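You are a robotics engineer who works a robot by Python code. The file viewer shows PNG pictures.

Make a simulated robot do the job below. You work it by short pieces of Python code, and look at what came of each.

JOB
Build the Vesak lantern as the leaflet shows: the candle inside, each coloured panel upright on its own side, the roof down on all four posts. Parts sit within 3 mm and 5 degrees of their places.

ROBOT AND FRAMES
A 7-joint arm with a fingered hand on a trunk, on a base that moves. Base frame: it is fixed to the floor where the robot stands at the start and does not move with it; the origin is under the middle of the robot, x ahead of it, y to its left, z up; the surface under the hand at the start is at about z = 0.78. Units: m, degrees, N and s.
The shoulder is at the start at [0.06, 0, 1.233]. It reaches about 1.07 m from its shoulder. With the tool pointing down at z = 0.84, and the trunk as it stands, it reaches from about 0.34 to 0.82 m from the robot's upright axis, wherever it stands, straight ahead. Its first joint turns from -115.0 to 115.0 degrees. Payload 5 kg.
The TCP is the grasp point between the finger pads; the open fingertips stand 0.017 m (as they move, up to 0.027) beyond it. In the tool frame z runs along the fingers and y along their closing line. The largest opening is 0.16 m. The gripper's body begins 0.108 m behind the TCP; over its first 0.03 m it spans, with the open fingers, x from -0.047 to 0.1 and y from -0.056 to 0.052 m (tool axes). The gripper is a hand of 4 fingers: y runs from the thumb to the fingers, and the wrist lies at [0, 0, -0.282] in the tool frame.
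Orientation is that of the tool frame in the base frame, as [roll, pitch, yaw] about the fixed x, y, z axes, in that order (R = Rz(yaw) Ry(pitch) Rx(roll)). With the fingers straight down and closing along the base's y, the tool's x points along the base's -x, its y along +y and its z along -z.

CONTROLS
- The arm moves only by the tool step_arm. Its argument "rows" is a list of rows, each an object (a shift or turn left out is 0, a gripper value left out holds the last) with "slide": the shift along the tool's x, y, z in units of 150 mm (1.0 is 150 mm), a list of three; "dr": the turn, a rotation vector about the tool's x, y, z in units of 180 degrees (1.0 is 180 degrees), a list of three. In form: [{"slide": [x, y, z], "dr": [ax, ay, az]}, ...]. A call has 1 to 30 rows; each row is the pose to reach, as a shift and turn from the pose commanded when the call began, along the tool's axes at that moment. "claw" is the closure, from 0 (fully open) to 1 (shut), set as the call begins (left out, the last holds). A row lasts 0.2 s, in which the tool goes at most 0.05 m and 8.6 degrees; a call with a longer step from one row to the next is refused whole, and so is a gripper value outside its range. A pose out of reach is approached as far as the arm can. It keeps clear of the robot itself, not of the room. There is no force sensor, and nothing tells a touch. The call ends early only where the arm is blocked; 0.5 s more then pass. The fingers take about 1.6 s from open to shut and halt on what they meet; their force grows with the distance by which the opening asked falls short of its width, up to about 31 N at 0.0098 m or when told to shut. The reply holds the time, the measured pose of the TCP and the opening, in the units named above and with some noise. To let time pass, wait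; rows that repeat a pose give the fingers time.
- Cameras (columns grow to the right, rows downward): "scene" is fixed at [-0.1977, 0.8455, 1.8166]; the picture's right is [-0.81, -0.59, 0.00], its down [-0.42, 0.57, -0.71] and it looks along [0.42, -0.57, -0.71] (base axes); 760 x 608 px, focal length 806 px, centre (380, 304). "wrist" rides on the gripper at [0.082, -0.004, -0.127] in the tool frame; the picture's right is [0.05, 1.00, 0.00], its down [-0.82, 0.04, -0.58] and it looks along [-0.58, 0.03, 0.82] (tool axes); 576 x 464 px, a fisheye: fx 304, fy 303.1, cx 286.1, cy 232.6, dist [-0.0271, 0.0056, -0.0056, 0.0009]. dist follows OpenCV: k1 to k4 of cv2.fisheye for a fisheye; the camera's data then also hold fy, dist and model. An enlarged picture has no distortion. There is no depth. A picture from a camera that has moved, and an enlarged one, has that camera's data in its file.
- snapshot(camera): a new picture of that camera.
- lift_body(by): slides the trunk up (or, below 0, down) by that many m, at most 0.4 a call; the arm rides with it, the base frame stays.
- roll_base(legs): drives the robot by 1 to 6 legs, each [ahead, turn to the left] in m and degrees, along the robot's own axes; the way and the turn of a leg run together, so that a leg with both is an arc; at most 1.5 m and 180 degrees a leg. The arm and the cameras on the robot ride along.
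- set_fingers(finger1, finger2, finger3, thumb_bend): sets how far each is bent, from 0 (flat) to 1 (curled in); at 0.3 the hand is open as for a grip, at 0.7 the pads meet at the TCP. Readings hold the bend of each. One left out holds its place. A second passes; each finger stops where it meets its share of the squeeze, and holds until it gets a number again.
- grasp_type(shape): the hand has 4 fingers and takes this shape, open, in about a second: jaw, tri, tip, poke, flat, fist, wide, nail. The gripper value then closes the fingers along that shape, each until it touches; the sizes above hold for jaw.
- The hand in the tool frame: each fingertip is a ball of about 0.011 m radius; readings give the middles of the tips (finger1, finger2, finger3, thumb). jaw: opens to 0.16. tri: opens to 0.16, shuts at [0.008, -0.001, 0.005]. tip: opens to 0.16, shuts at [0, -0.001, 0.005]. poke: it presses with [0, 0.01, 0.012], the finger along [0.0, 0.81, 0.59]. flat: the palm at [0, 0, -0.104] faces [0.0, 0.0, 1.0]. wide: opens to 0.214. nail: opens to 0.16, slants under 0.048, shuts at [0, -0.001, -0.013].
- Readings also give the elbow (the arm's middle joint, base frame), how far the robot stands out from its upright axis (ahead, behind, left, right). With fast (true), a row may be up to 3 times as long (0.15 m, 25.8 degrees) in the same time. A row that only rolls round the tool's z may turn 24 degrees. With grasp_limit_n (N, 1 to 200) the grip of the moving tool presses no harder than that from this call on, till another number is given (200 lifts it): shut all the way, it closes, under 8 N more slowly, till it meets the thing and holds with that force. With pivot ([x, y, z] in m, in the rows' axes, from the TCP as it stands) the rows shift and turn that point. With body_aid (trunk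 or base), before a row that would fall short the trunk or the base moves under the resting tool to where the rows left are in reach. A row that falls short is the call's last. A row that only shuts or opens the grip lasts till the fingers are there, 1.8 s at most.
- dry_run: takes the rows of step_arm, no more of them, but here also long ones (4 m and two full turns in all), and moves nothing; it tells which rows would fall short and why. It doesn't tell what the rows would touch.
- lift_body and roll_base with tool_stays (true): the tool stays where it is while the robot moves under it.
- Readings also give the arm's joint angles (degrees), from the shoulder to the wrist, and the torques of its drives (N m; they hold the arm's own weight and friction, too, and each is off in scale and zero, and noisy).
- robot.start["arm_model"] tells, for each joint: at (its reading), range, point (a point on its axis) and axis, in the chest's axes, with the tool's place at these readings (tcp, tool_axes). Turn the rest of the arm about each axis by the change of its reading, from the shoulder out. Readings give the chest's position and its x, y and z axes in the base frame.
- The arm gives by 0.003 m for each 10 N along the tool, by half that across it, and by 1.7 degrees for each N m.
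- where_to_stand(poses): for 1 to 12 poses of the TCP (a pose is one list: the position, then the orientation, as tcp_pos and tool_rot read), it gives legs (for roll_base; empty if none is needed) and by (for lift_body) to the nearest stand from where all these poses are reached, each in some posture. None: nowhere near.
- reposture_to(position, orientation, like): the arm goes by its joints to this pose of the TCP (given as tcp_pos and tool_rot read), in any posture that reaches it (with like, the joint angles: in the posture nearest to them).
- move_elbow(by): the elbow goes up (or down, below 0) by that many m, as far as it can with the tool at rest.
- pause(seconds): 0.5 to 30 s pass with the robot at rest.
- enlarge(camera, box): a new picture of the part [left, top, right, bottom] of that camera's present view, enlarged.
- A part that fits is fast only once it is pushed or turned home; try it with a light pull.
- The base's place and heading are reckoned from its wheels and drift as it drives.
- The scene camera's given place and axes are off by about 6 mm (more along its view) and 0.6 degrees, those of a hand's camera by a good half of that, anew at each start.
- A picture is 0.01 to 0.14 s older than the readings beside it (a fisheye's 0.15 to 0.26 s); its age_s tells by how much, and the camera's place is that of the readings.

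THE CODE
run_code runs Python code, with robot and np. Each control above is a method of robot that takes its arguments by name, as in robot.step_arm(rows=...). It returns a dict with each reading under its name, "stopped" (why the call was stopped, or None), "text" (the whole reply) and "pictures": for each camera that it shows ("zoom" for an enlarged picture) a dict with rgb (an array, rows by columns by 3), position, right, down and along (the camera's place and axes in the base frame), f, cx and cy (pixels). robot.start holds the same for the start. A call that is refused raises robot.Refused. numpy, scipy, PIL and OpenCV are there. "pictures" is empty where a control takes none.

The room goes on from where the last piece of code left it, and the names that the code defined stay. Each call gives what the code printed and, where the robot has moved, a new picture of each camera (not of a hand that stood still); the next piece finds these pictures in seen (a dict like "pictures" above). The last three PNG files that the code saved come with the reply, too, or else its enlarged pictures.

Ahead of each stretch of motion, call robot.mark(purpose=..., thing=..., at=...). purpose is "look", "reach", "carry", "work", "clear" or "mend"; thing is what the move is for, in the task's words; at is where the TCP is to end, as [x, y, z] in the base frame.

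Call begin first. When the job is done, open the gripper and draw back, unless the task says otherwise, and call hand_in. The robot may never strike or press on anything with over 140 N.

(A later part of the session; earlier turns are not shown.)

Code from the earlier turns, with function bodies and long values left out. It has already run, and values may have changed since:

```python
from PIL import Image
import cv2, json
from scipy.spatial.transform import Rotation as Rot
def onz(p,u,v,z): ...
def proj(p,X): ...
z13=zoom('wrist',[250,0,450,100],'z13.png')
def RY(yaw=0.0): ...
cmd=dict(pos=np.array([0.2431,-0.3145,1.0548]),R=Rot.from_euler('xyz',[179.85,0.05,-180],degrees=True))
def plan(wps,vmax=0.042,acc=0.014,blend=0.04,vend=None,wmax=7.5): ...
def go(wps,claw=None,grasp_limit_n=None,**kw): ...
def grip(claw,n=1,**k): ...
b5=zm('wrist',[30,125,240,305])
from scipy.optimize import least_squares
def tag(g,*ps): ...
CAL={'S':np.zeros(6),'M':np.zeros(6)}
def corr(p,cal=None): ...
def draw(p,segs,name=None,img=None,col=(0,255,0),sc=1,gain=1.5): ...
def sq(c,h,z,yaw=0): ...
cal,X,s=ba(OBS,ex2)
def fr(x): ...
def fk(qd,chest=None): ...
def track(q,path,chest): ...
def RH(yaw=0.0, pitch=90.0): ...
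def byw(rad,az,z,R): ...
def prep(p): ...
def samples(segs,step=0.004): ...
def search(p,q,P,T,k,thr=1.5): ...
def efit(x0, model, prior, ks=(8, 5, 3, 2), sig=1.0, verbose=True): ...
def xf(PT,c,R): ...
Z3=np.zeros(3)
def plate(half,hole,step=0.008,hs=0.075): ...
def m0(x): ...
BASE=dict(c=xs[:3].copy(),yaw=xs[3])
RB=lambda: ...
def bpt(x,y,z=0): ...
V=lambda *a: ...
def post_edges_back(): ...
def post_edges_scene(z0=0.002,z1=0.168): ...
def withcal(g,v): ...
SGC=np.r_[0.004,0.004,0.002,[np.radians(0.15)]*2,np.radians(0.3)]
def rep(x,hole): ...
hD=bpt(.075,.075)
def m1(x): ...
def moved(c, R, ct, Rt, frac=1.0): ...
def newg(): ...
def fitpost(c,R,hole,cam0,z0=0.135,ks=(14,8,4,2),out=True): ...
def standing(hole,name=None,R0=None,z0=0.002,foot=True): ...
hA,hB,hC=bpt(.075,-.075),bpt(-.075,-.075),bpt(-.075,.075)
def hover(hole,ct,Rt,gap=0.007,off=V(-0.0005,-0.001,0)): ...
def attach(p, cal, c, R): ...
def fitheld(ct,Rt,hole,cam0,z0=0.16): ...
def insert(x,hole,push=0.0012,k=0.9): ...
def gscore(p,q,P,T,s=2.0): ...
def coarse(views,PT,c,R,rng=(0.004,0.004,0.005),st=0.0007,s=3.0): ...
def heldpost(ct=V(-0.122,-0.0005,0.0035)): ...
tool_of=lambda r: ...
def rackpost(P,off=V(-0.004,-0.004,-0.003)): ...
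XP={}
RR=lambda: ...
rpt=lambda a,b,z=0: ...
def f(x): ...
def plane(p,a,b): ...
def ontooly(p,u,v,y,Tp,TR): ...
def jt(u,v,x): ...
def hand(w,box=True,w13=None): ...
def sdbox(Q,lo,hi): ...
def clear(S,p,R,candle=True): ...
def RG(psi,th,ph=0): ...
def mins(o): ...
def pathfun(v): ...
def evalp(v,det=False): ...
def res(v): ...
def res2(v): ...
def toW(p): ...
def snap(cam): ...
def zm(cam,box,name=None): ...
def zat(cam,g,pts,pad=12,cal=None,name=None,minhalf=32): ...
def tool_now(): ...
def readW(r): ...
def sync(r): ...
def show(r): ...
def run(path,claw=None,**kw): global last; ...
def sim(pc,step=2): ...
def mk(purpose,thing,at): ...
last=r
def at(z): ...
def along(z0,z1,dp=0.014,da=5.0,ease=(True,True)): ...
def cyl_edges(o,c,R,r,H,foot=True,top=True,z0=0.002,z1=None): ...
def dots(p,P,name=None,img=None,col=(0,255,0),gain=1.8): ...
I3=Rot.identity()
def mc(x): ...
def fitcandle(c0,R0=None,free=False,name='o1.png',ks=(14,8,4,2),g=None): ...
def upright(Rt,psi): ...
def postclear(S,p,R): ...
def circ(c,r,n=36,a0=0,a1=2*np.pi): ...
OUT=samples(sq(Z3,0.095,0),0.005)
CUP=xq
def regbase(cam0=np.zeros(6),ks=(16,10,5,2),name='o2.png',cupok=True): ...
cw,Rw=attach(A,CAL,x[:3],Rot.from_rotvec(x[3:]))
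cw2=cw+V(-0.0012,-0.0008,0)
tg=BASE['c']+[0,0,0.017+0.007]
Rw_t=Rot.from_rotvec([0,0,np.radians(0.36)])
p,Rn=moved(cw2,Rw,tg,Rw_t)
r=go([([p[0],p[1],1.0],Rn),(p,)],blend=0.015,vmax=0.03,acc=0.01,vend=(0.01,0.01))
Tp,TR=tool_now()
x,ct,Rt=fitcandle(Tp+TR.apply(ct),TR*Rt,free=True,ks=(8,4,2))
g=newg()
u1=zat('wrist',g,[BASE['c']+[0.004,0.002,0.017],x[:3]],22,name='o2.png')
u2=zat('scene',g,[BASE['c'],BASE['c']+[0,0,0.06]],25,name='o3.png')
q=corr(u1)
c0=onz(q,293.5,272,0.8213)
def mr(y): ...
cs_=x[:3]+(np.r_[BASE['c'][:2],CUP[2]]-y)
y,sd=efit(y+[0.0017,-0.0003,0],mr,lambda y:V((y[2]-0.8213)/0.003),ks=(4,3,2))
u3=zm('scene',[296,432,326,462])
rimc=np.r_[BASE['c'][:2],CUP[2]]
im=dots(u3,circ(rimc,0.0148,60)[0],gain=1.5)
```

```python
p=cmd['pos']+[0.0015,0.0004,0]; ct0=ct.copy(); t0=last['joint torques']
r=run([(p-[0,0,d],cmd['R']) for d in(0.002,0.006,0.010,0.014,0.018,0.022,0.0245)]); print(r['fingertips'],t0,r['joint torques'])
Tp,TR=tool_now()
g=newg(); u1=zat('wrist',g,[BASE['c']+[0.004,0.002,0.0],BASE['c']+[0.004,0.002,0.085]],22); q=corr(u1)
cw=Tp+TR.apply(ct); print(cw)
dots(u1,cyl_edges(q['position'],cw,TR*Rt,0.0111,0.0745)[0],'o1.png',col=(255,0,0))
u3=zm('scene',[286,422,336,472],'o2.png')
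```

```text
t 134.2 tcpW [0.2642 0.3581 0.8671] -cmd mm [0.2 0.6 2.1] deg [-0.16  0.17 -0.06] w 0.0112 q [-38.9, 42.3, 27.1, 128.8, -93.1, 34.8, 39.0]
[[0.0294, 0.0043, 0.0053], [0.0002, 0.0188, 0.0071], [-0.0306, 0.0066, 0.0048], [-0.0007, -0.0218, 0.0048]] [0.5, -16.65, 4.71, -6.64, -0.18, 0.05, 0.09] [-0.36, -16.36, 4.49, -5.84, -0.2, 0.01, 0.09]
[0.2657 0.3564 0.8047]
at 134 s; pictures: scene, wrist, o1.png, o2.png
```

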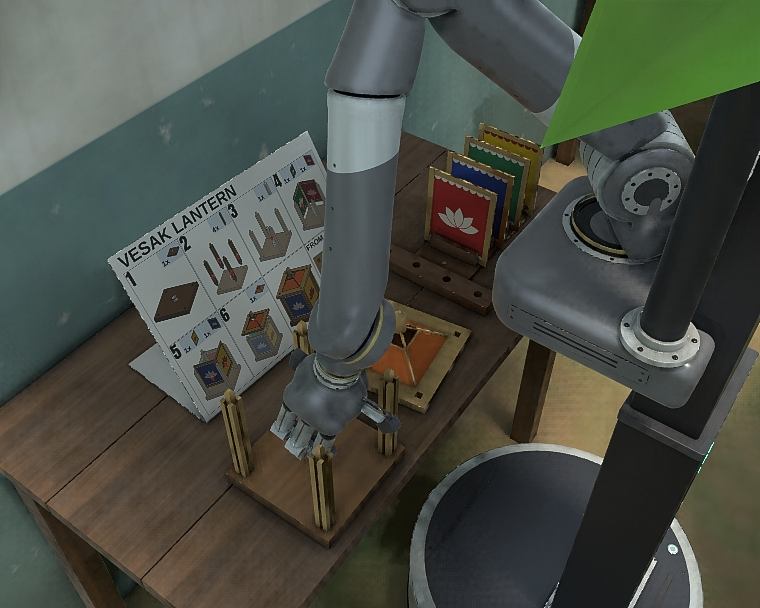

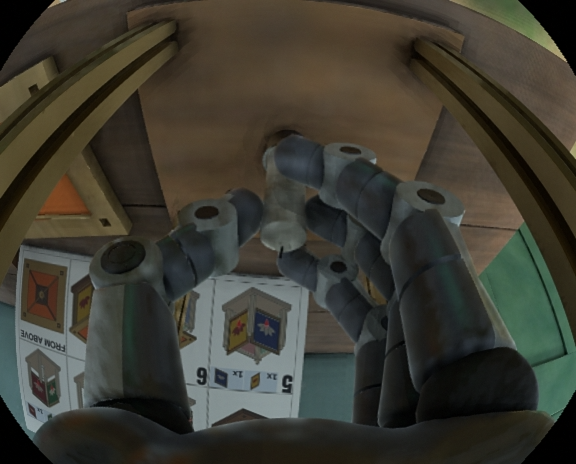

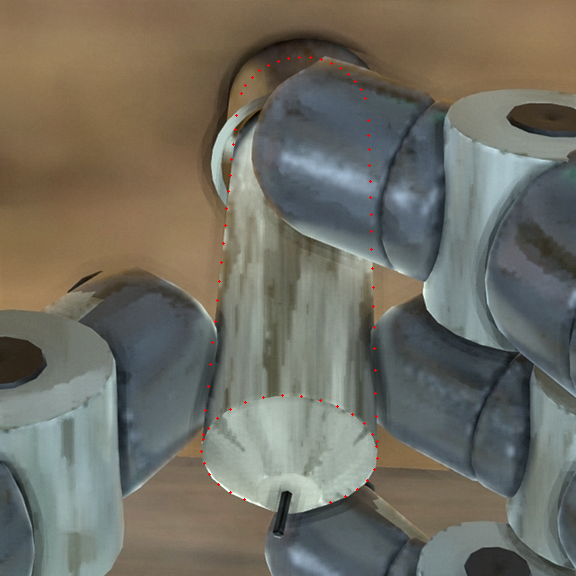

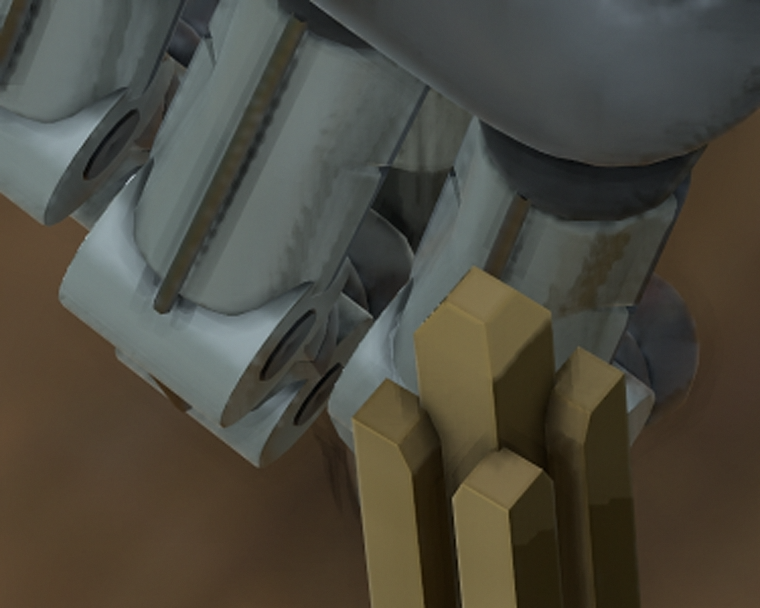

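```python
r=run([(cmd['pos']-[0,0,0.002],cmd['R'])]); 
mk('clear','candle',[0.26,0.355,1.05])
r=grip(0.77)
p0=cmd['pos'].copy()
WO=V(0.004,0.002,-0.0005)   # command minus true place, hand down, as seen so far
def RP(yaw,roll=4.6): return Rot.from_euler('z',yaw,degrees=True)*RY(0)*Rot.from_euler('x',-roll,degrees=True)
print(RP(0).apply([[0,0.0125,0.0061],[0,-0.0145,0.0039]]))
PT_=dict(green=(X['gn']+X['gf'])/2,red=(X['rn']+X['rf'])/2,blue=(X['bn']+X['bf'])/2,yellow=(X['yn']+X['yf'])/2); print(PT_)
pre=PT_['green']+WO+[0,0,0.04]
pc=plan([([p0[0],p0[1],1.06],),([0.345,0.05,1.07],RP(0.5)),([pre[0],pre[1]+0.01,1.045],),(pre,)],blend=[0.035,0.12,0.03])
print(np.min([postclear(hand(0.037),p-WO,R) for p,R in pc],0))
if sim(pc,4):
    mk('reach','green panel',PT_['green'])
    r=run(pc,claw=0.8)
    u3=zm('scene',[280,400,350,480],'o2.png')
    u4=zm('wrist',[200,60,380,330],'o1.png'); gp=newg(); tag(gp,u4)
```

```text
t 134.6 tcpW [0.2638 0.3585 0.8665] -cmd mm [-0.2  1.   3.5] deg [-0.06  0.07 -0.03] w 0.0111 q [-39.0, 42.5, 27.0, 128.8, -93.4, 34.8, 39.2]
t 135.7 tcpW [0.2643 0.3583 0.8655] -cmd mm [0.3 0.8 2.5] deg [-0.16  0.17 -0.06] w 0.0366 q [-39.1, 42.7, 26.9, 128.7, -93.6, 34.8, 39.4]
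[[ 0.      0.0129 -0.0051]
 [-0.     -0.0141 -0.0051]]
{'green': array([ 0.3491, -0.3008,  0.9576]), 'red': array([ 0.3479, -0.1776,  0.9583]), 'blue': array([ 0.3487, -0.2389,  0.9582]), 'yellow': array([ 0.3499, -0.3525,  0.959 ])}
[0.0544 0.0117 0.0088 0.03  ]
[0.264 0.358 0.87 ] [-39.  41.  27. 129. -92.  35.  38.] 0.0002 elbow [0.23 0.19 1.5 ] wrist [0.19 0.36 1.14]
[0.264 0.358 1.011] [-25.  22.  43. 130. -62.  44.   4.] 0.0 elbow [0.16 0.1  1.58] wrist [0.19 0.36 1.28]
[0.297 0.231 1.064] [ 11.   1.  54. 140. -19.  37. -51.] 0.0001 elbow [0.05 0.03 1.62] wrist [0.26 0.22 1.34]
[0.335 0.067 1.067] [  27.   -1.   35.  140.   -4.   46. -101.] 0.0 elbow [0.05 0.01 1.62] wrist [0.33 0.05 1.35]
[ 0.349 -0.099  1.059] [  41.    5.   21.  135.   -9.   49. -126.] 0.0 elbow [ 0.08 -0.03  1.61] wrist [ 0.35 -0.12  1.34]
[ 0.353 -0.266  1.046] [  52.   18.   13.  120.  -15.   53. -144.] 0.0 elbow [ 0.12 -0.11  1.59] wrist [ 0.35 -0.29  1.33]
[ 0.353 -0.299  0.997] [  53.   25.   11.  118.  -15.   47. -144.] 0.0001 elbow [ 0.14 -0.15  1.57] wrist [ 0.35 -0.32  1.28]
24 every row is in reach
t 141.0 tcpW [ 0.3537 -0.2992  1.0003] -cmd mm [ 0.6 -0.4  3.2] deg [ 0.   -0.1   0.04] w 0.0333 q [51.6, 25.3, 10.0, 117.9, -13.8, 46.8, -144.7]
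at 141 s; pictures: scene, wrist, o2.png, o1.png
```

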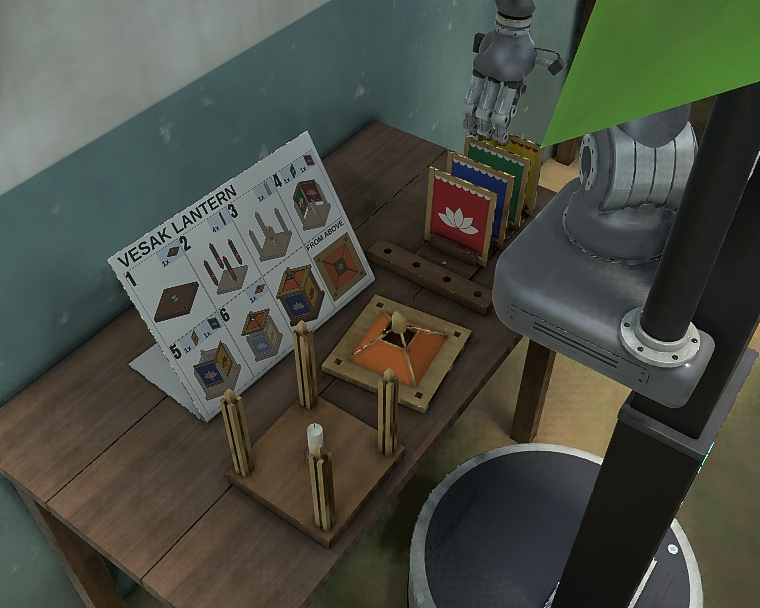

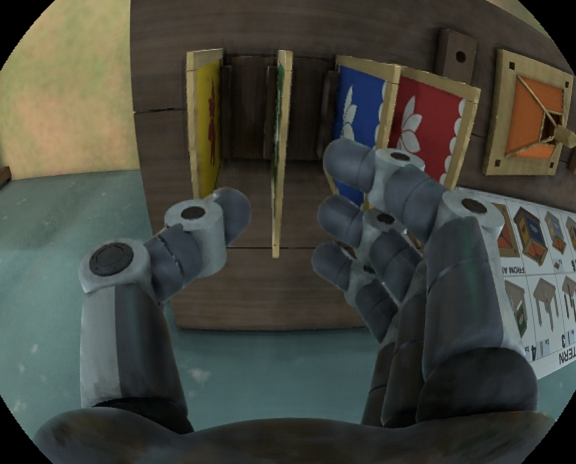

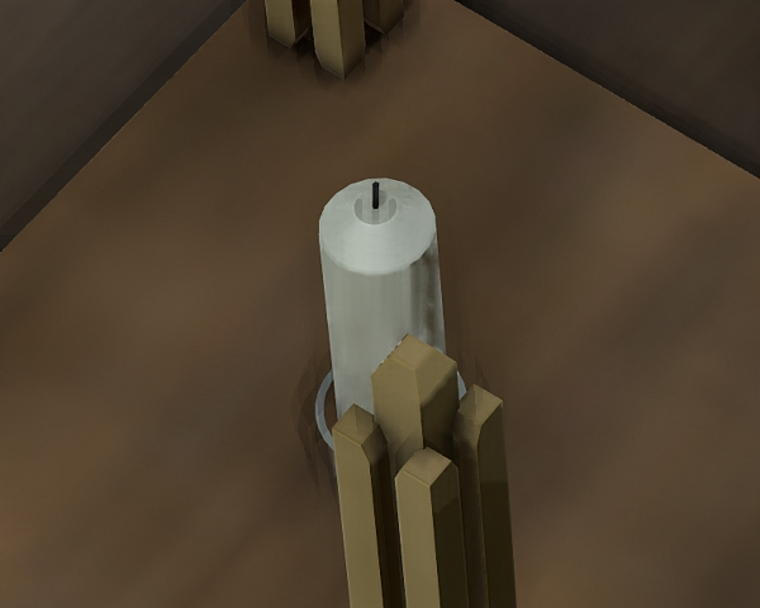

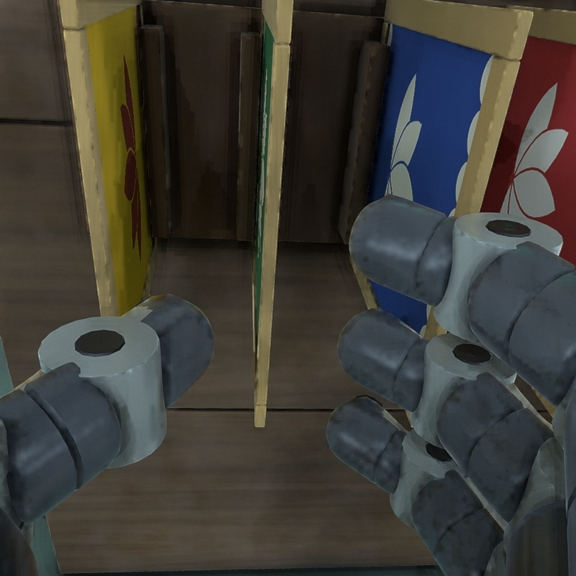

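```python
q=corr(u3); x0=np.r_[BASE['c'],0,0]
def mc(x): return [(u3,q,*cyl_edges(q['position'],x[:3],Rot.from_rotvec([x[3],x[4],0]),0.0111,0.0745,foot=False,z0=0.035))]
x,sd=efit(x0,mc,lambda x:np.r_[(x[:2]-x0[:2])/0.0003,(x[2]-x0[2])/0.003,x[3:]/0.02],ks=(8,4,2)); print('candle',(x[:3]-BASE['c'])*1e3,np.degrees(x[3:]))
u5=zm('wrist',[255,35,315,110]); u6=zm('wrist',[250,215,305,270]); tag(gp,u5,u6)
Image.fromarray(np.hstack([u5['rgb'],u6['rgb']])).save('o1.png')
u7=zm('scene',[415,115,555,275],'o2.png')
# the yellow and green faces, flattened
def rect(p,c,ex,ez,W=0.15,H=0.19,s=2500):
    a,b=np.meshgrid(np.linspace(-W/2,W/2,int(W*s)),np.linspace(0.01,-H+0.01,int(H*s))); P=c+a.reshape(-1,1)*ex+b.reshape(-1,1)*ez
    uv=proj(corr(p),P).reshape(a.shape+(2,)).astype(np.float32)-0.5
    return np.clip(cv2.remap(p['rgb'],uv[...,0],uv[...,1],cv2.INTER_LINEAR)*1.5,0,255).astype(np.uint8)
ims=[rect(u4,PT_['yellow']+[0.004,0.002,0.002],V(1,0,0),V(0,0.03,1)),rect(b5,PT_['green']+[0,0.001,0],V(1,0,0),V(0,0,1)),rect(z13,PT_['blue'],V(1,0,0),V(0,0,1)),rect(u7,PT_['red']+[0,0.002,0],V(1,0,0),V(0,0,1))]
Image.fromarray(np.hstack(ims)).save('o3.png')
```

```text
view S n 62 / 62 med|e| 0.43 in1px 0.98
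candle [-0.1991 -0.3275 -0.7728] [0.887  0.9544]
at 141 s; pictures: o1.png, o2.png, o3.png
```

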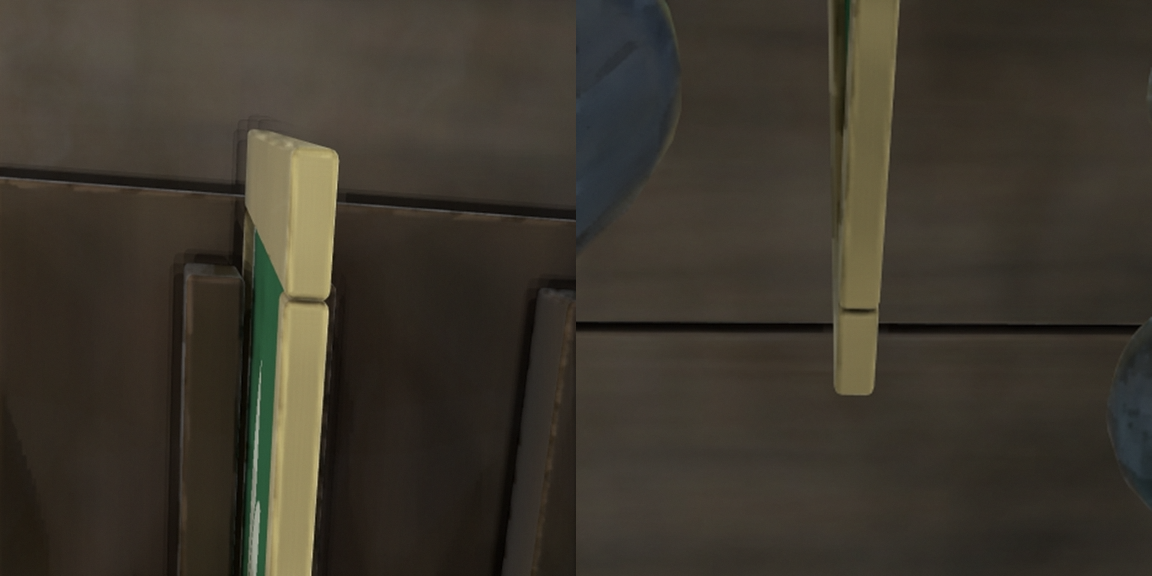

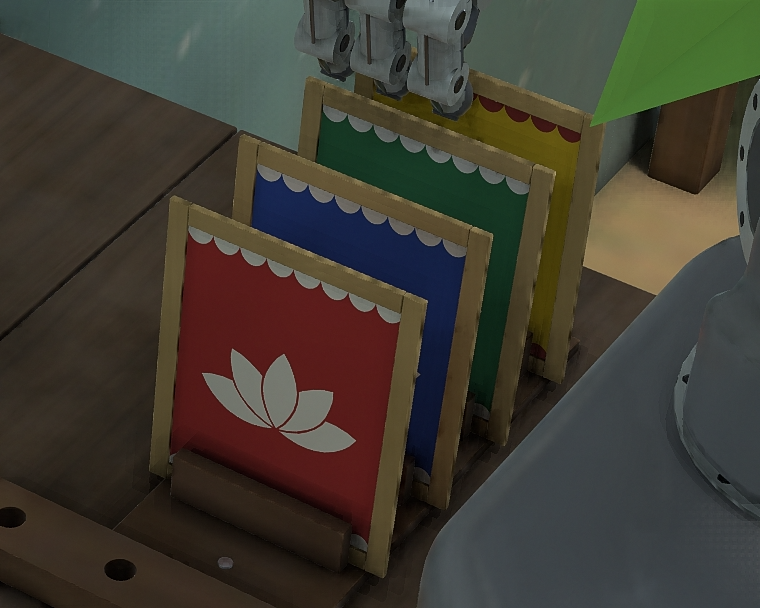

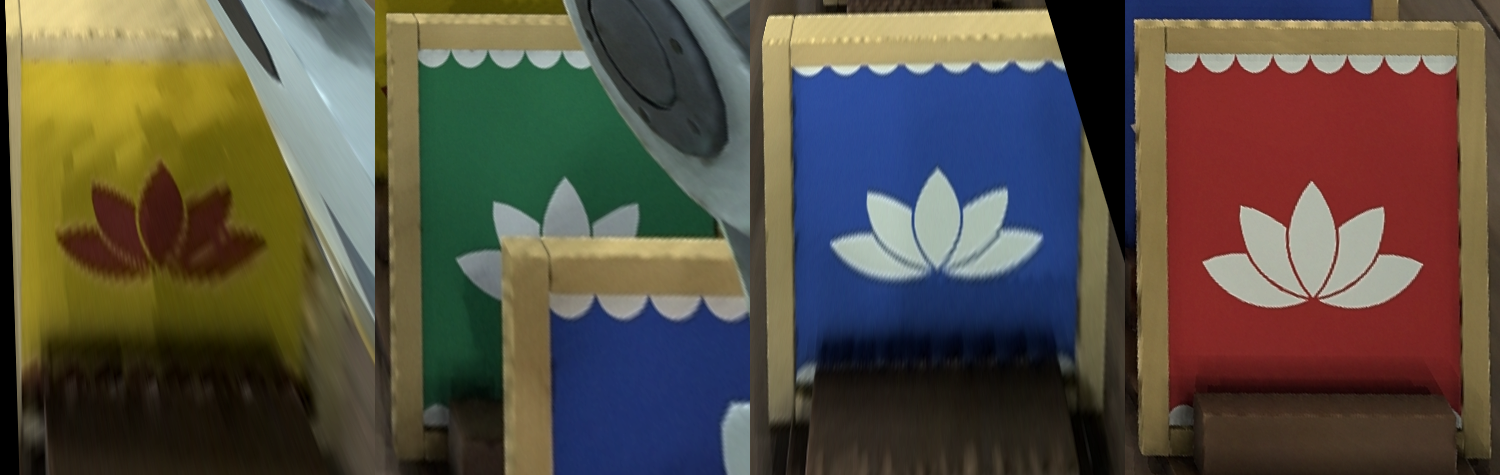

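```python
def panel_sil(o,c,R,W=0.138,H=0.169,T=0.004,top=(-0.5,0.5),step=0.004,parts='tblr'):
    # outline edges of the panel box as seen from o; origin at the middle of the top face
    e=R.inv().apply(o-c); h=V(W/2,T/2,0); S=[]
    vis={('x',1):e[0]>W/2,('x',-1):e[0]<-W/2,('y',1):e[1]>T/2,('y',-1):e[1]<-T/2,('z',1):e[2]>0,('z',-1):e[2]<-H}
    zc={1:0,-1:-H}
    for sy in(-1,1):
        for sz in(-1,1):
            if vis[('y',sy)]!=vis[('z',sz)] and ('t' if sz>0 else 'b') in parts: S.append((V(-W/2+.001,sy*T/2,zc[sz]),V(W/2-.001,sy*T/2,zc[sz])))
        for sx in(-1,1):
            if vis[('y',sy)]!=vis[('x',sx)] and ('r' if sx>0 else 'l') in parts: S.append((V(sx*W/2,sy*T/2,-H+.001),V(sx*W/2,sy*T/2,-.001)))
    P=[];Tn=[]
    for a,b in S:
        n=int(np.linalg.norm(b-a)/step); P+=list(np.linspace(a,b,n)); Tn+=[(b-a)/np.linalg.norm(b-a)]*n
    for sx in(-1,1):
        for sz in(-1,1):
            if vis[('x',sx)]!=vis[('z',sz)] and ('t' if sz>0 else 'b') in parts:
                for y_ in(-.001,-.0005,0,.0005,.001): P.append(V(sx*W/2,y_,zc[sz]));Tn.append(V(0,1,0))
    return np.array(P),np.array(Tn)
q=corr(u7)
pts=[(V(.5,1,0),171,199),(V(-.5,1,0),420,303),(V(.5,1,-1),149,469),(V(-.5,1,-1),384,576)]
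def f(x): return np.concatenate([proj(q,x[:3]+Rot.from_rotvec(x[3:6]).apply(P*[x[6],0.002,x[7]]))[0]-[u,v] for P,u,v in pts]+[(x[:3]-PT_['red'])/0.0005,[(x[5]-0.012)/0.003,x[4]/0.001]])
s=least_squares(f,np.r_[PT_['red'],0,0,0.012,0.138,0.169],x_scale=0.001); print(s.x,np.degrees(s.x[3:6]),s.fun.round(1))
for z in(0.958,0.960,0.962):
    a,b=onz(corr(u5),315,148,z),onz(corr(u6),278,395,z); print(z,a,b,np.linalg.norm(a-b).round(4),'thick',np.linalg.norm(onz(corr(u5),289,200,z)-onz(corr(u5),335,203,z)).round(4),np.linalg.norm(onz(corr(u6),259,360,z)-onz(corr(u6),300,361,z)).round(4))
print(tool_now()[0],cmd['pos'])
```

```text
[ 0.348  -0.1772  0.9578  0.0148  0.      0.0113  0.137   0.1679] [0.8501 0.0027 0.6499] [-1.3 -0.6  1.9 -0.3  1.5  0.4 -1.7 -0.6  0.   0.8 -0.9 -0.2  0. ]
0.958 [ 0.2761 -0.2995  0.958 ] [ 0.4163 -0.299   0.958 ] 0.1402 thick 0.0039 0.0042
0.96 [ 0.2761 -0.2997  0.96  ] [ 0.4146 -0.2992  0.96  ] 0.1385 thick 0.0039 0.0041
0.962 [ 0.276  -0.2998  0.962 ] [ 0.4129 -0.2994  0.962 ] 0.1369 thick 0.0039 0.0041
[ 0.3541 -0.2989  1.0004] [ 0.3531 -0.2988  0.9971]
at 141 s; pictures: none, as the robot has not moved
```

```python
g=cmd['pos']+V(-0.0085,-0.001,-0.0413)
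r=go([(g+[0,0,0.015],),(g,)],claw=0.85,acc=0.01,blend=0.01)
r=grip(1.0,n=1,grasp_limit_n=12); print(r['fingertips'],r['bend'])
mk('carry','green panel',bpt(0,0.075,0.167))
r=go([(g+[0,0,0.05],)],acc=0.008,vmax=0.025); print(r['fingertips'])
gp=newg(); u5=zm('wrist',[240,35,330,135]); u6=zm('wrist',[240,225,320,335]); tag(gp,u5,u6)
Image.fromarray(np.hstack([u5['rgb'],u6['rgb']])).save('o1.png')
u7=zm('scene',[415,95,555,255],'o2.png')
```

```text
t 142.4 tcpW [ 0.3439 -0.2992  0.9572] -cmd mm [-0.7  0.6  1.4] deg [ 0.1   0.   -0.06] w 0.0251 q [51.9, 29.6, 9.4, 119.2, -13.0, 40.4, -143.1]
t 144.1 tcpW [ 0.3439 -0.299   0.9574] -cmd mm [-0.7  0.8  1.6] deg [ 0.1  -0.1   0.05] w 0.0003 q [51.9, 29.6, 9.5, 119.3, -12.9, 40.3, -143.2]
[[0.0302, 0.0103, 0.0063], [0.0007, 0.0074, 0.0067], [-0.0302, 0.0084, 0.0064], [0.0002, -0.0141, 0.0042]] [0.7, 0.71, 0.71, 0.69]
t 145.5 tcpW [ 0.3447 -0.2998  1.0094] -cmd mm [0.1 0.  3.6] deg [ 0.   -0.1   0.04] w 0.0008 q [52.8, 23.7, 10.4, 118.8, -13.9, 47.8, -145.8]
[[0.0308, 0.0103, 0.0048], [0.0007, 0.0074, 0.0067], [-0.03, 0.0064, 0.0062], [0.0002, -0.0141, 0.0042]]
at 145 s; pictures: scene, wrist, o1.png, o2.png
```

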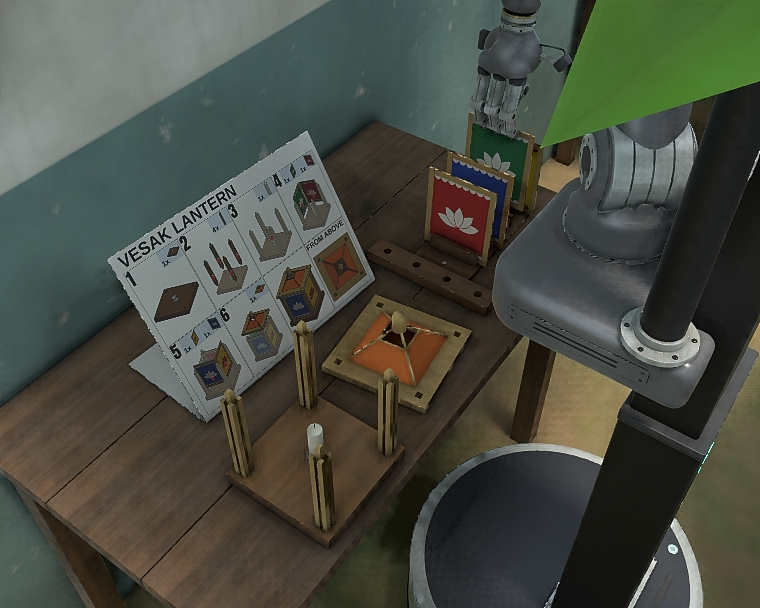

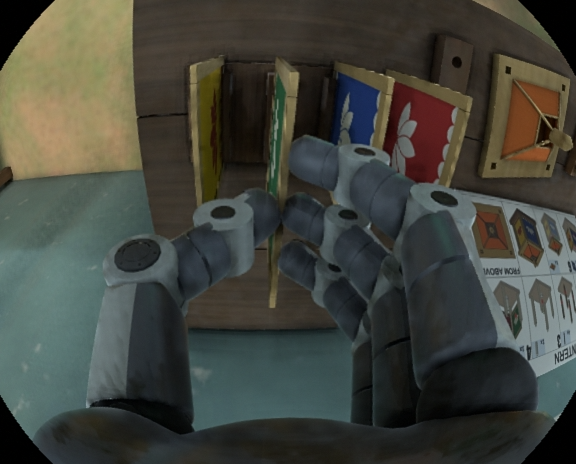

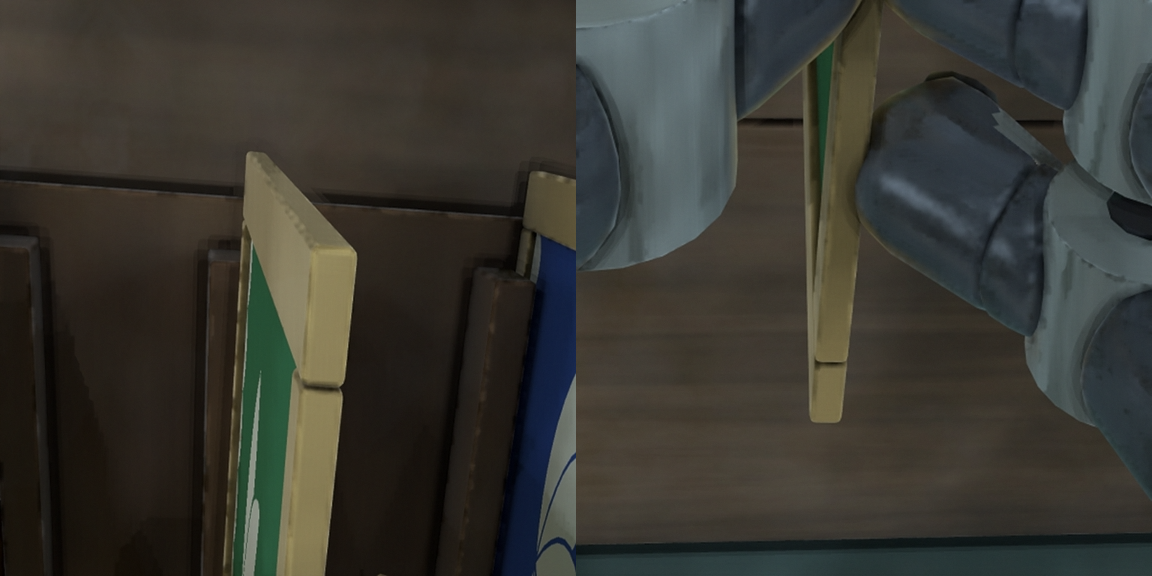

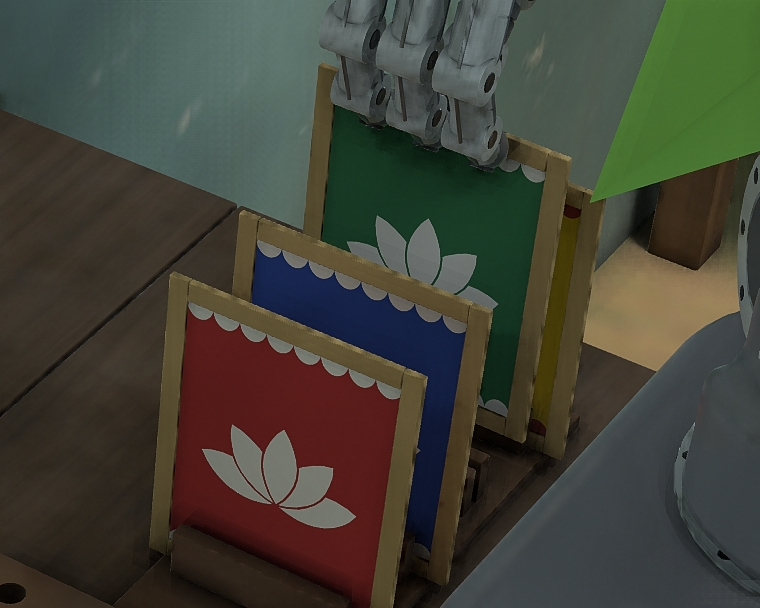

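```python
PW,PH,PTk=0.138,0.168,0.004
def pbox(c,R):
    C=lambda a,b,z:c+R.apply([a*PW/2,b*PTk/2,-z*PH]); S=[]
    for a in(-1,1):
        for b in(-1,1): S.append((C(a,b,0),C(a,b,1)))
        for z in(0,1): S.append((C(a,-1,z),C(a,1,z))); S.append((C(-1,a,z),C(1,a,z)))
    return S
def wpanel_edges(o,c,R):
    P,T=panel_sil(o,c,R,PW,PH,PTk,step=0.003)
    # add both long edges of the top face, away from the fingers
    a=[x for x in np.arange(-0.067,0.068,0.002) if abs(x)>0.046]
    P2=np.array([[x,s*PTk/2,0] for x in a for s in(-1,1)]); T2=np.tile([1.,0,0],(len(P2),1))
    keep=~((abs(P[:,2])<1e-6)&(abs(T[:,0])>0.5))&~((P[:,0]>-0.03)&(P[:,2]<-0.001))
    return np.r_[P[keep],P2],np.r_[T[keep],T2]
def heldpanel(ct,Rt,pts=None,ks=(8,5,3,2),name='o1.png'):
    g=newg(); Tp,TR=tool_now(); c=Tp+TR.apply(ct); R=TR*Rt
    A=zm('wrist',[240,35,330,135]); B=zm('wrist',[240,225,320,335]); tag(g,A,B); qa,qb=corr(A),corr(B)
    x0=np.zeros(6); pose=lambda x:(c+x[:3],R*Rot.from_rotvec(x[3:]))
    pr=lambda x:x/[.004,.004,.003,.05,.02,.03]
    if pts is not None:
        nt,nb,ft=pts
        def f(x):
            c_,R_=pose(x); return np.r_[proj(qa,c_+R_.apply([-PW/2,0,0]))[0]-nt,proj(qa,c_+R_.apply([-PW/2,0,-PH]))[0]-nb,proj(qb,c_+R_.apply([PW/2,0,0]))[0]-ft,pr(x)]
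        x0=least_squares(f,x0,x_scale=0.001).x
    E=wpanel_edges(qa['position'],*pose(x0))
    x,sd=efit(x0,lambda x:[(p,q,*xf(E,*pose(x))) for p,q in((A,qa),(B,qb))],pr,ks=ks)
    c,R=pose(x); ct,Rt=TR.inv().apply(c-Tp),TR.inv()*R
    print('panel top in tool',ct,'rot vs tool',np.degrees((RY(0)*Rt).as_rotvec()).round(2),'sd',(sd*1e3).round(1))
    if name: Image.fromarray(np.hstack([draw(A,pbox(c,R)),draw(B,pbox(c,R))])).save(name)
    return ct,Rt
ct,Rt=heldpanel(V(0,-0.002,-0.0015),RP(0).inv(),pts=((334.5,250),(254.5,152),(249,422)),ks=(4,3,2))
Tp,TR=tool_now(); print(np.degrees((TR*Rt).as_rotvec()))
draw(u7,pbox(Tp+TR.apply(ct),TR*Rt),'o2.png');
```

```text
view W53 n 94 / 123 med|e| 0.07 in1px 0.96
  view W53 n 28 / 123 med|e| 0.13 in1px 0.86
panel top in tool [ 0.0007 -0.0026 -0.0008] rot vs tool [-4.14  0.28 -1.72] sd [0.  0.  0.1 0.3 0.5 0.3]
[ 0.3607  0.3009 -1.2527]
at 145 s; pictures: o1.png, o2.png
```

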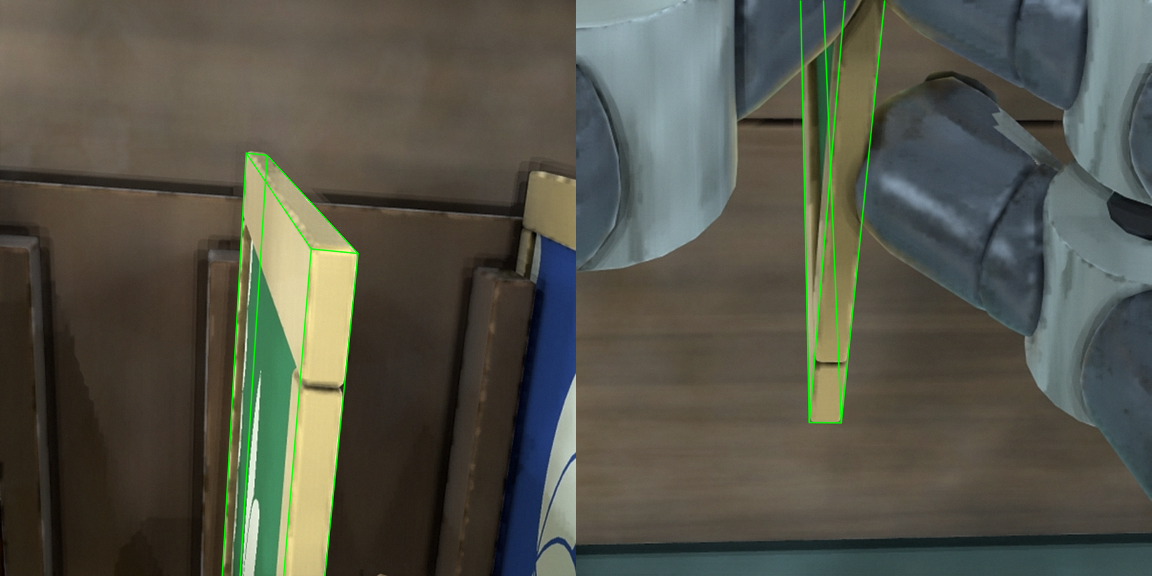

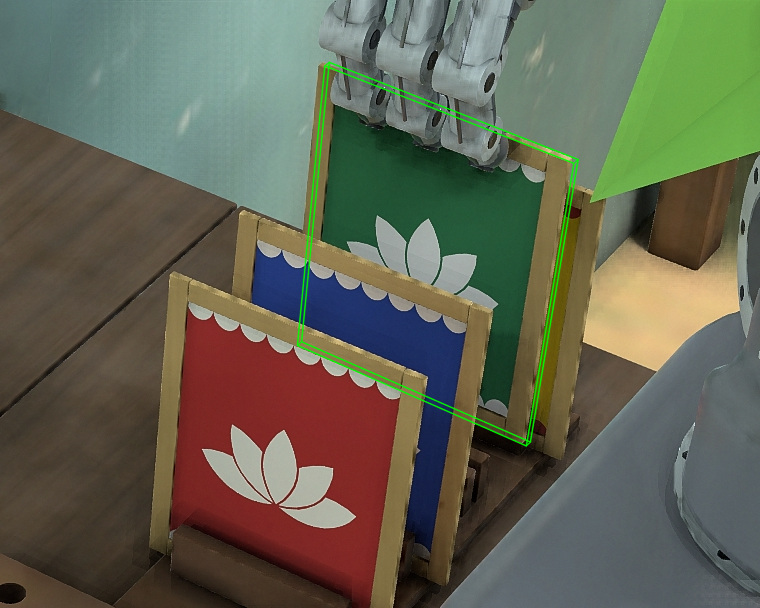

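```python
SIDE=dict(green=(bpt(0,.075,PH),RB()),yellow=(bpt(0,-.075,PH),RB()))
def tool_for(c,R,ct,Rt,off=None):
    TR=R*Rt.inv(); return c-TR.apply(ct)+(WO if off is None else off),TR
cg,Rgn=SIDE['green']
ph,Rh=tool_for(cg+[0,0,0.188+0.007],Rgn,ct,Rt,V(0.0045,0.002,-0.0005)); p0=cmd['pos'].copy()
pc=plan([([p0[0],p0[1],1.17],),([0.335,0.02,1.195],Rh),([ph[0],ph[1]-0.02,1.19],),(ph,)],blend=[0.035,0.12,0.02],acc=0.011,vend=(0.012,0.01))
print([p.round(3).tolist() for p,_ in pc[2:8]])
if sim(pc,5):
    r=run(pc); print(r['fingertips'])
    ct,Rt=heldpanel(ct,Rt)
    gq=newg(); v1=zat('wrist',gq,[hC+[0,0,0.18],hC+[0.02,0,0.19]],22); v2=zat('wrist',gq,[hD+[0,0,0.18],hD+[-0.02,0,0.19]],22)
    Image.fromarray(np.hstack([v1['rgb'],v2['rgb']])).save('o2.png')
    v3=zat('scene',gq,[hC+[0,0,0.16],hD+[0,0,0.16],hD+[0,0,0.22]],18,name='o3.png')
```

```text
[[0.345, -0.3, 1.055], [0.345, -0.3, 1.092], [0.345, -0.3, 1.133], [0.344, -0.283, 1.168], [0.343, -0.243, 1.174], [0.342, -0.202, 1.178]]
[ 0.345 -0.3    1.012] [  53.   23.   10.  118.  -14.   49. -146.] 0.0001 elbow [ 0.13 -0.14  1.57] wrist [ 0.34 -0.32  1.29]
[ 0.344 -0.283  1.168] [  54.    8.   12.  112.  -19.   74. -155.] 0.0 elbow [ 0.07 -0.07  1.61] wrist [ 0.34 -0.31  1.45]
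[ 0.338 -0.079  1.187] [  43.  -11.   23.  128.  -12.   75. -138.] 0.0 elbow [-0.    0.04  1.62] wrist [ 0.34 -0.1   1.47]
[0.316 0.125 1.194] [  28.  -18.   40.  130.   -4.   76. -112.] 0.0021 elbow [-0.05  0.07  1.61] wrist [0.32 0.1  1.47]
[0.279 0.327 1.191] [ 32.  -4.  80. 118. -12.  70. -69.] 0.0001 elbow [0.02 0.05 1.62] wrist [0.28 0.31 1.47]
[0.263 0.433 1.164] [ -5.  23.  66. 108. -42.  71. -33.] 0.0001 elbow [0.18 0.05 1.58] wrist [0.26 0.41 1.44]
[0.263 0.433 1.164] [ -5.  23.  66. 108. -42.  71. -33.] 0.0001 elbow [0.18 0.05 1.58] wrist [0.26 0.41 1.44]
26 every row is in reach
t 151.0 tcpW [0.2636 0.4334 1.1651] -cmd mm [0.1 0.5 1.5] deg [-0.14 -0.07 -0.23] w 0.001 q [-10.5, 20.0, 58.7, 107.6, -37.4, 69.4, -36.1]
[[0.0303, 0.0107, 0.0061], [-0.0002, 0.0077, 0.0061], [-0.0299, 0.0062, 0.0061], [0.0002, -0.0141, 0.0042]]
  view W54 n 58 / 123 med|e| 0.75 in1px 0.64
  view W54 n 20 / 123 med|e| 0.38 in1px 0.95
panel top in tool [ 0.0001 -0.003   0.001 ] rot vs tool [-3.97  0.23 -2.4 ] sd [0.1 0.1 1.6 0.6 0.7 0.5]
at 151 s; pictures: scene, wrist, o1.png, o2.png, o3.png
```

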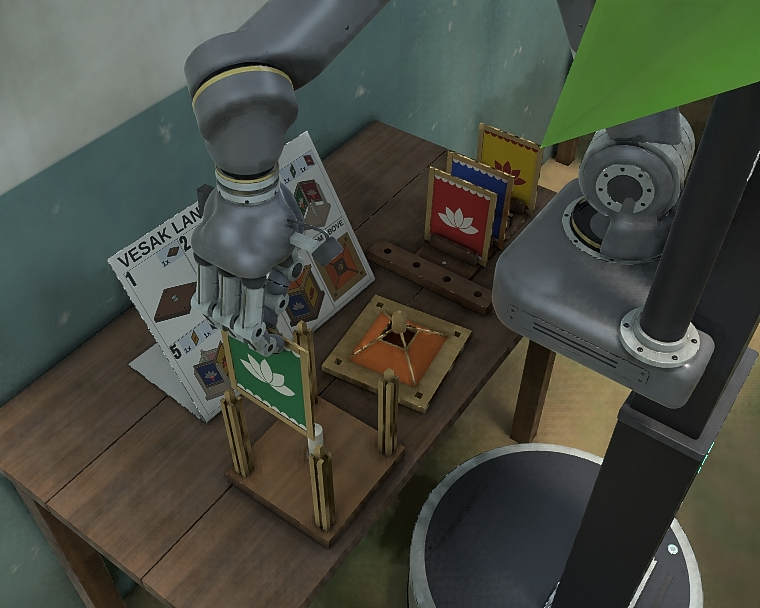

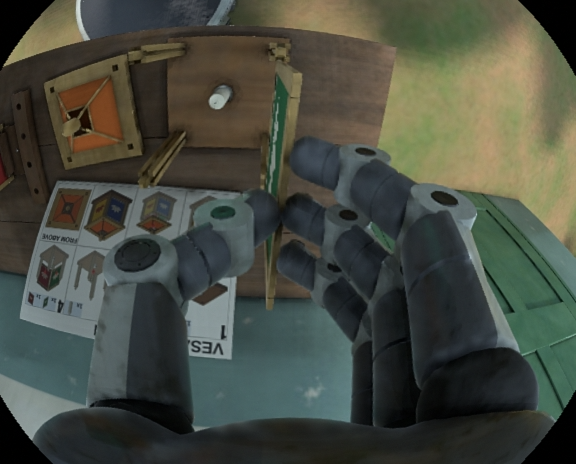

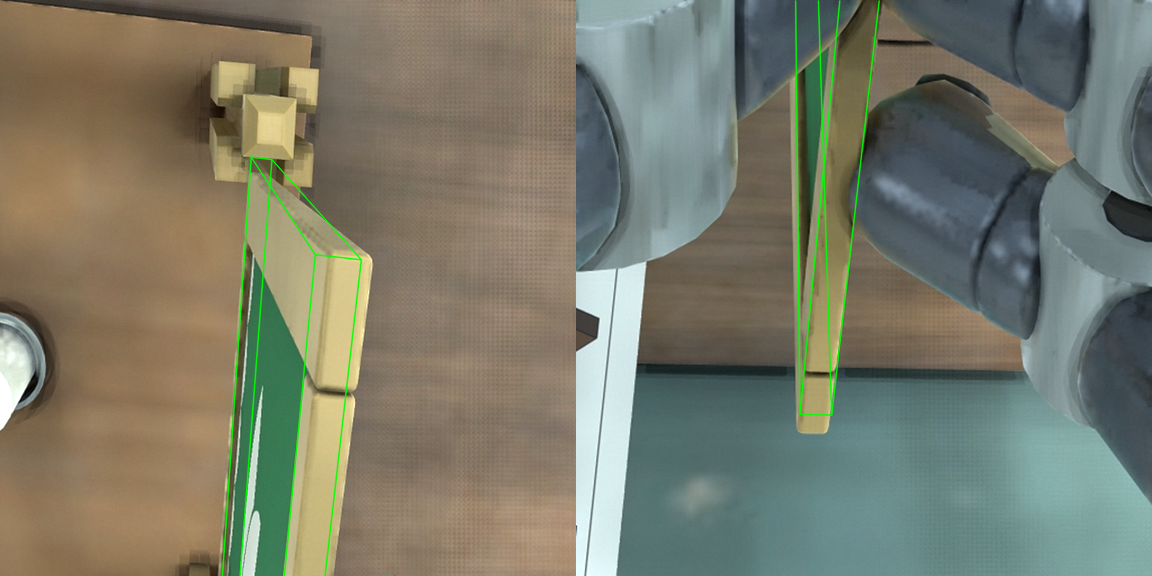

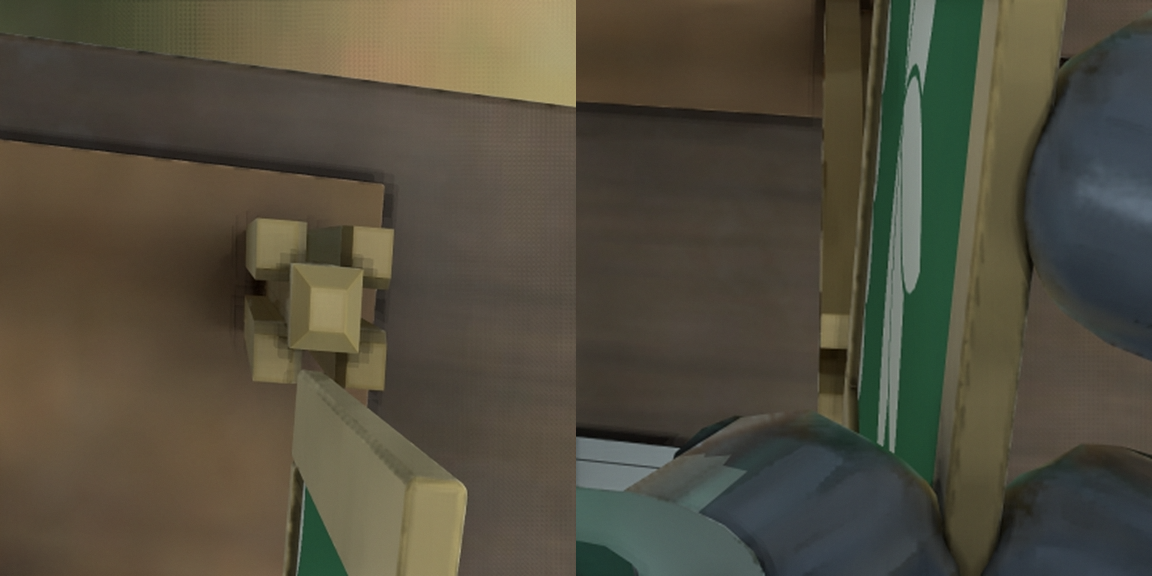

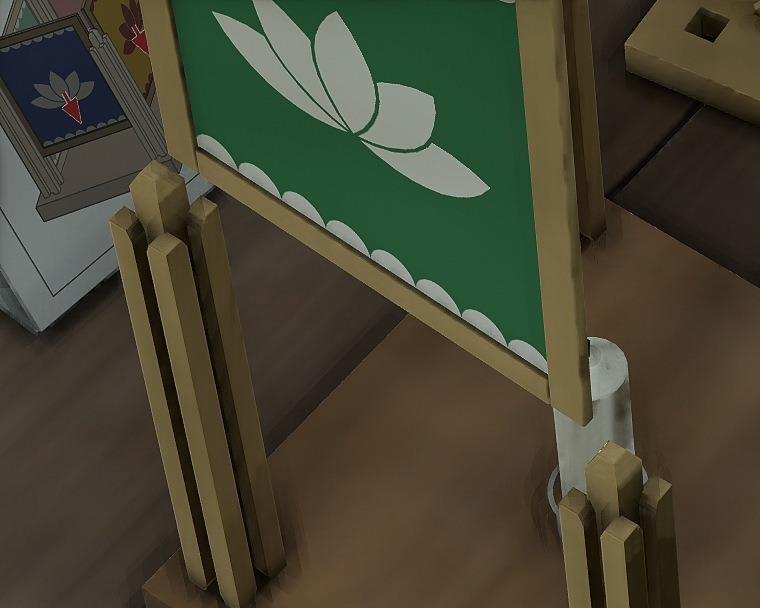

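```python
POSTS={n:(h,Rot.from_rotvec([0,0,XP[n][5]])) for n,h in dict(A=hA,B=hB,C=hC,D=hD).items()}
for n in POSTS: POSTS[n]=(POSTS[n][0]+V(0.0002,0.0002,0.0003),POSTS[n][1])
def tops(n,ribs=True):
    S=sq(Z3,0.005,0.183)+sq(Z3,0.0025,0.188); return xf(samples(S,0.0012),*POSTS[n])
def fitpanel(c,R,near,pts=None,cam0=np.zeros(6),ks=(6,4,2),sparts='blr',zlim=None,others=(),show=True,usecam=True):
    g=newg(); A=zm('wrist',[240,35,330,135]); B=zm('wrist',[240,225,320,335]); tag(g,A,B)
    C=zat('wrist',g,[bpt(a,b,z) for a in(-.095,.095) for b in(-.095,.095) for z in(0,)],5,withcal(g,cam0))
    S=zat('scene',g,[c+R.apply([a*PW/2,0,-z*PH]) for a in(-1,1) for z in(0,1)],8); qs=corr(S)
    pose=lambda x:(c+x[6:9],R*Rot.from_rotvec(x[9:12])); Pb=xf(OUT,BASE['c'],RB())
    pr=lambda x:np.r_[(x[:6]-cam0)/SGC,x[6:]/[.005,.005,.004,.03,.03,.03]]
    x=np.r_[cam0,np.zeros(6)]
    if pts is not None:
        def f(x):
            cc=withcal(g,x[:6]); c_,R_=pose(x); o=[pr(x)]
            for v,P,uv in pts:
                p=dict(A=A,B=B).get(v) if isinstance(v,str) else v
                Pw=POSTS[P][0]+[0,0,.188] if isinstance(P,str) else c_+R_.apply(P)
                o.append((proj(corr(p,cc),Pw)[0]-uv)/1.5)
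            return np.concatenate(o)
        x=least_squares(f,x,x_scale=0.001).x
    c_,R_=pose(x); Ew=wpanel_edges(corr(A,withcal(g,x[:6]))['position'],c_,R_); Es=panel_sil(qs['position'],c_,R_,PW,PH,PTk,parts=sparts)
    if zlim is not None:
        k=(c_+R_.apply(Es[0]))[:,2]>zlim; Es=(Es[0][k],Es[1][k]); k=(c_+R_.apply(Ew[0]))[:,2]>zlim; Ew=(Ew[0][k],Ew[1][k])
    def m(x):
        cc=withcal(g,x[:6]); c_,R_=pose(x); qa=corr(A,cc)
        return [(A,qa,*xf(Ew,c_,R_)),(B,corr(B,cc),*xf(Ew,c_,R_)),(S,qs,*xf(Es,c_,R_)),(A,qa,*tops(near)),(C,corr(C,cc),*Pb)]
    x,sd=efit(x,m,pr,ks=ks); CAL[g]=x[:6]; c_,R_=pose(x)
    if show:
        ia=draw(A,pbox(c_,R_)); dots(A,tops(near)[0],img=ia,col=(255,0,0))
        Image.fromarray(np.hstack([ia,draw(B,pbox(c_,R_)),dots(C,Pb[0],gain=1.3)])).save('o1.png'); draw(S,pbox(c_,R_),'o2.png')
    print('cam',(x[:3]*1e3).round(1),np.degrees(x[3:6]).round(2))
    return c_,R_,x[:6]
def prep_rep(c,R,tgt):
    ct_,Rt_=tgt; e=lambda P:(Rt_.inv().apply(c+R.apply(P)-ct_)-P)*1e3
    print('off (along, across, up) mm: bottom near',e(V(-PW/2,0,-PH)).round(1),'bottom far',e(V(PW/2,0,-PH)).round(1),'top',e(Z3).round(1),'rot',np.degrees((Rt_.inv()*R).as_rotvec()).round(2))
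c,R,cam=fitpanel(cg+[0,0,0.195],Rgn,'C',pts=[('A',V(-PW/2,0,0),(350,254)),('A',V(-PW/2,0,-PH),(261,173)),('B',V(PW/2,0,0),(236,433)),('A','C',(268,126)),(v3,V(PW/2,.002,-PH),(168,152)),(v3,V(-PW/2,.002,-PH),(585,426))],cam0=V(-0.004,-0.002,-0.001,0,0,0.004))
prep_rep(c,R,SIDE['green'])
```

```text
view W56 n 88 / 123 med|e| 0.12 in1px 0.98
  view W56 n 28 / 123 med|e| 0.27 in1px 0.89
  view S n 114 / 121 med|e| 0.36 in1px 0.89
  view W56 n 37 / 48 med|e| 0.86 in1px 0.68
  view W56 n 114 / 152 med|e| 0.19 in1px 0.97
cam [-7.3 -3.1 -1.7] [-0.13  0.21  0.39]
off (along, across, up) mm: bottom near [  2.   -0.4 193.6] bottom far [  2.   -3.4 195.9] top [ -0.8  -0.8 194.7] rot [-0.36 -0.98 -1.23]
at 151 s; pictures: o1.png, o2.png
```

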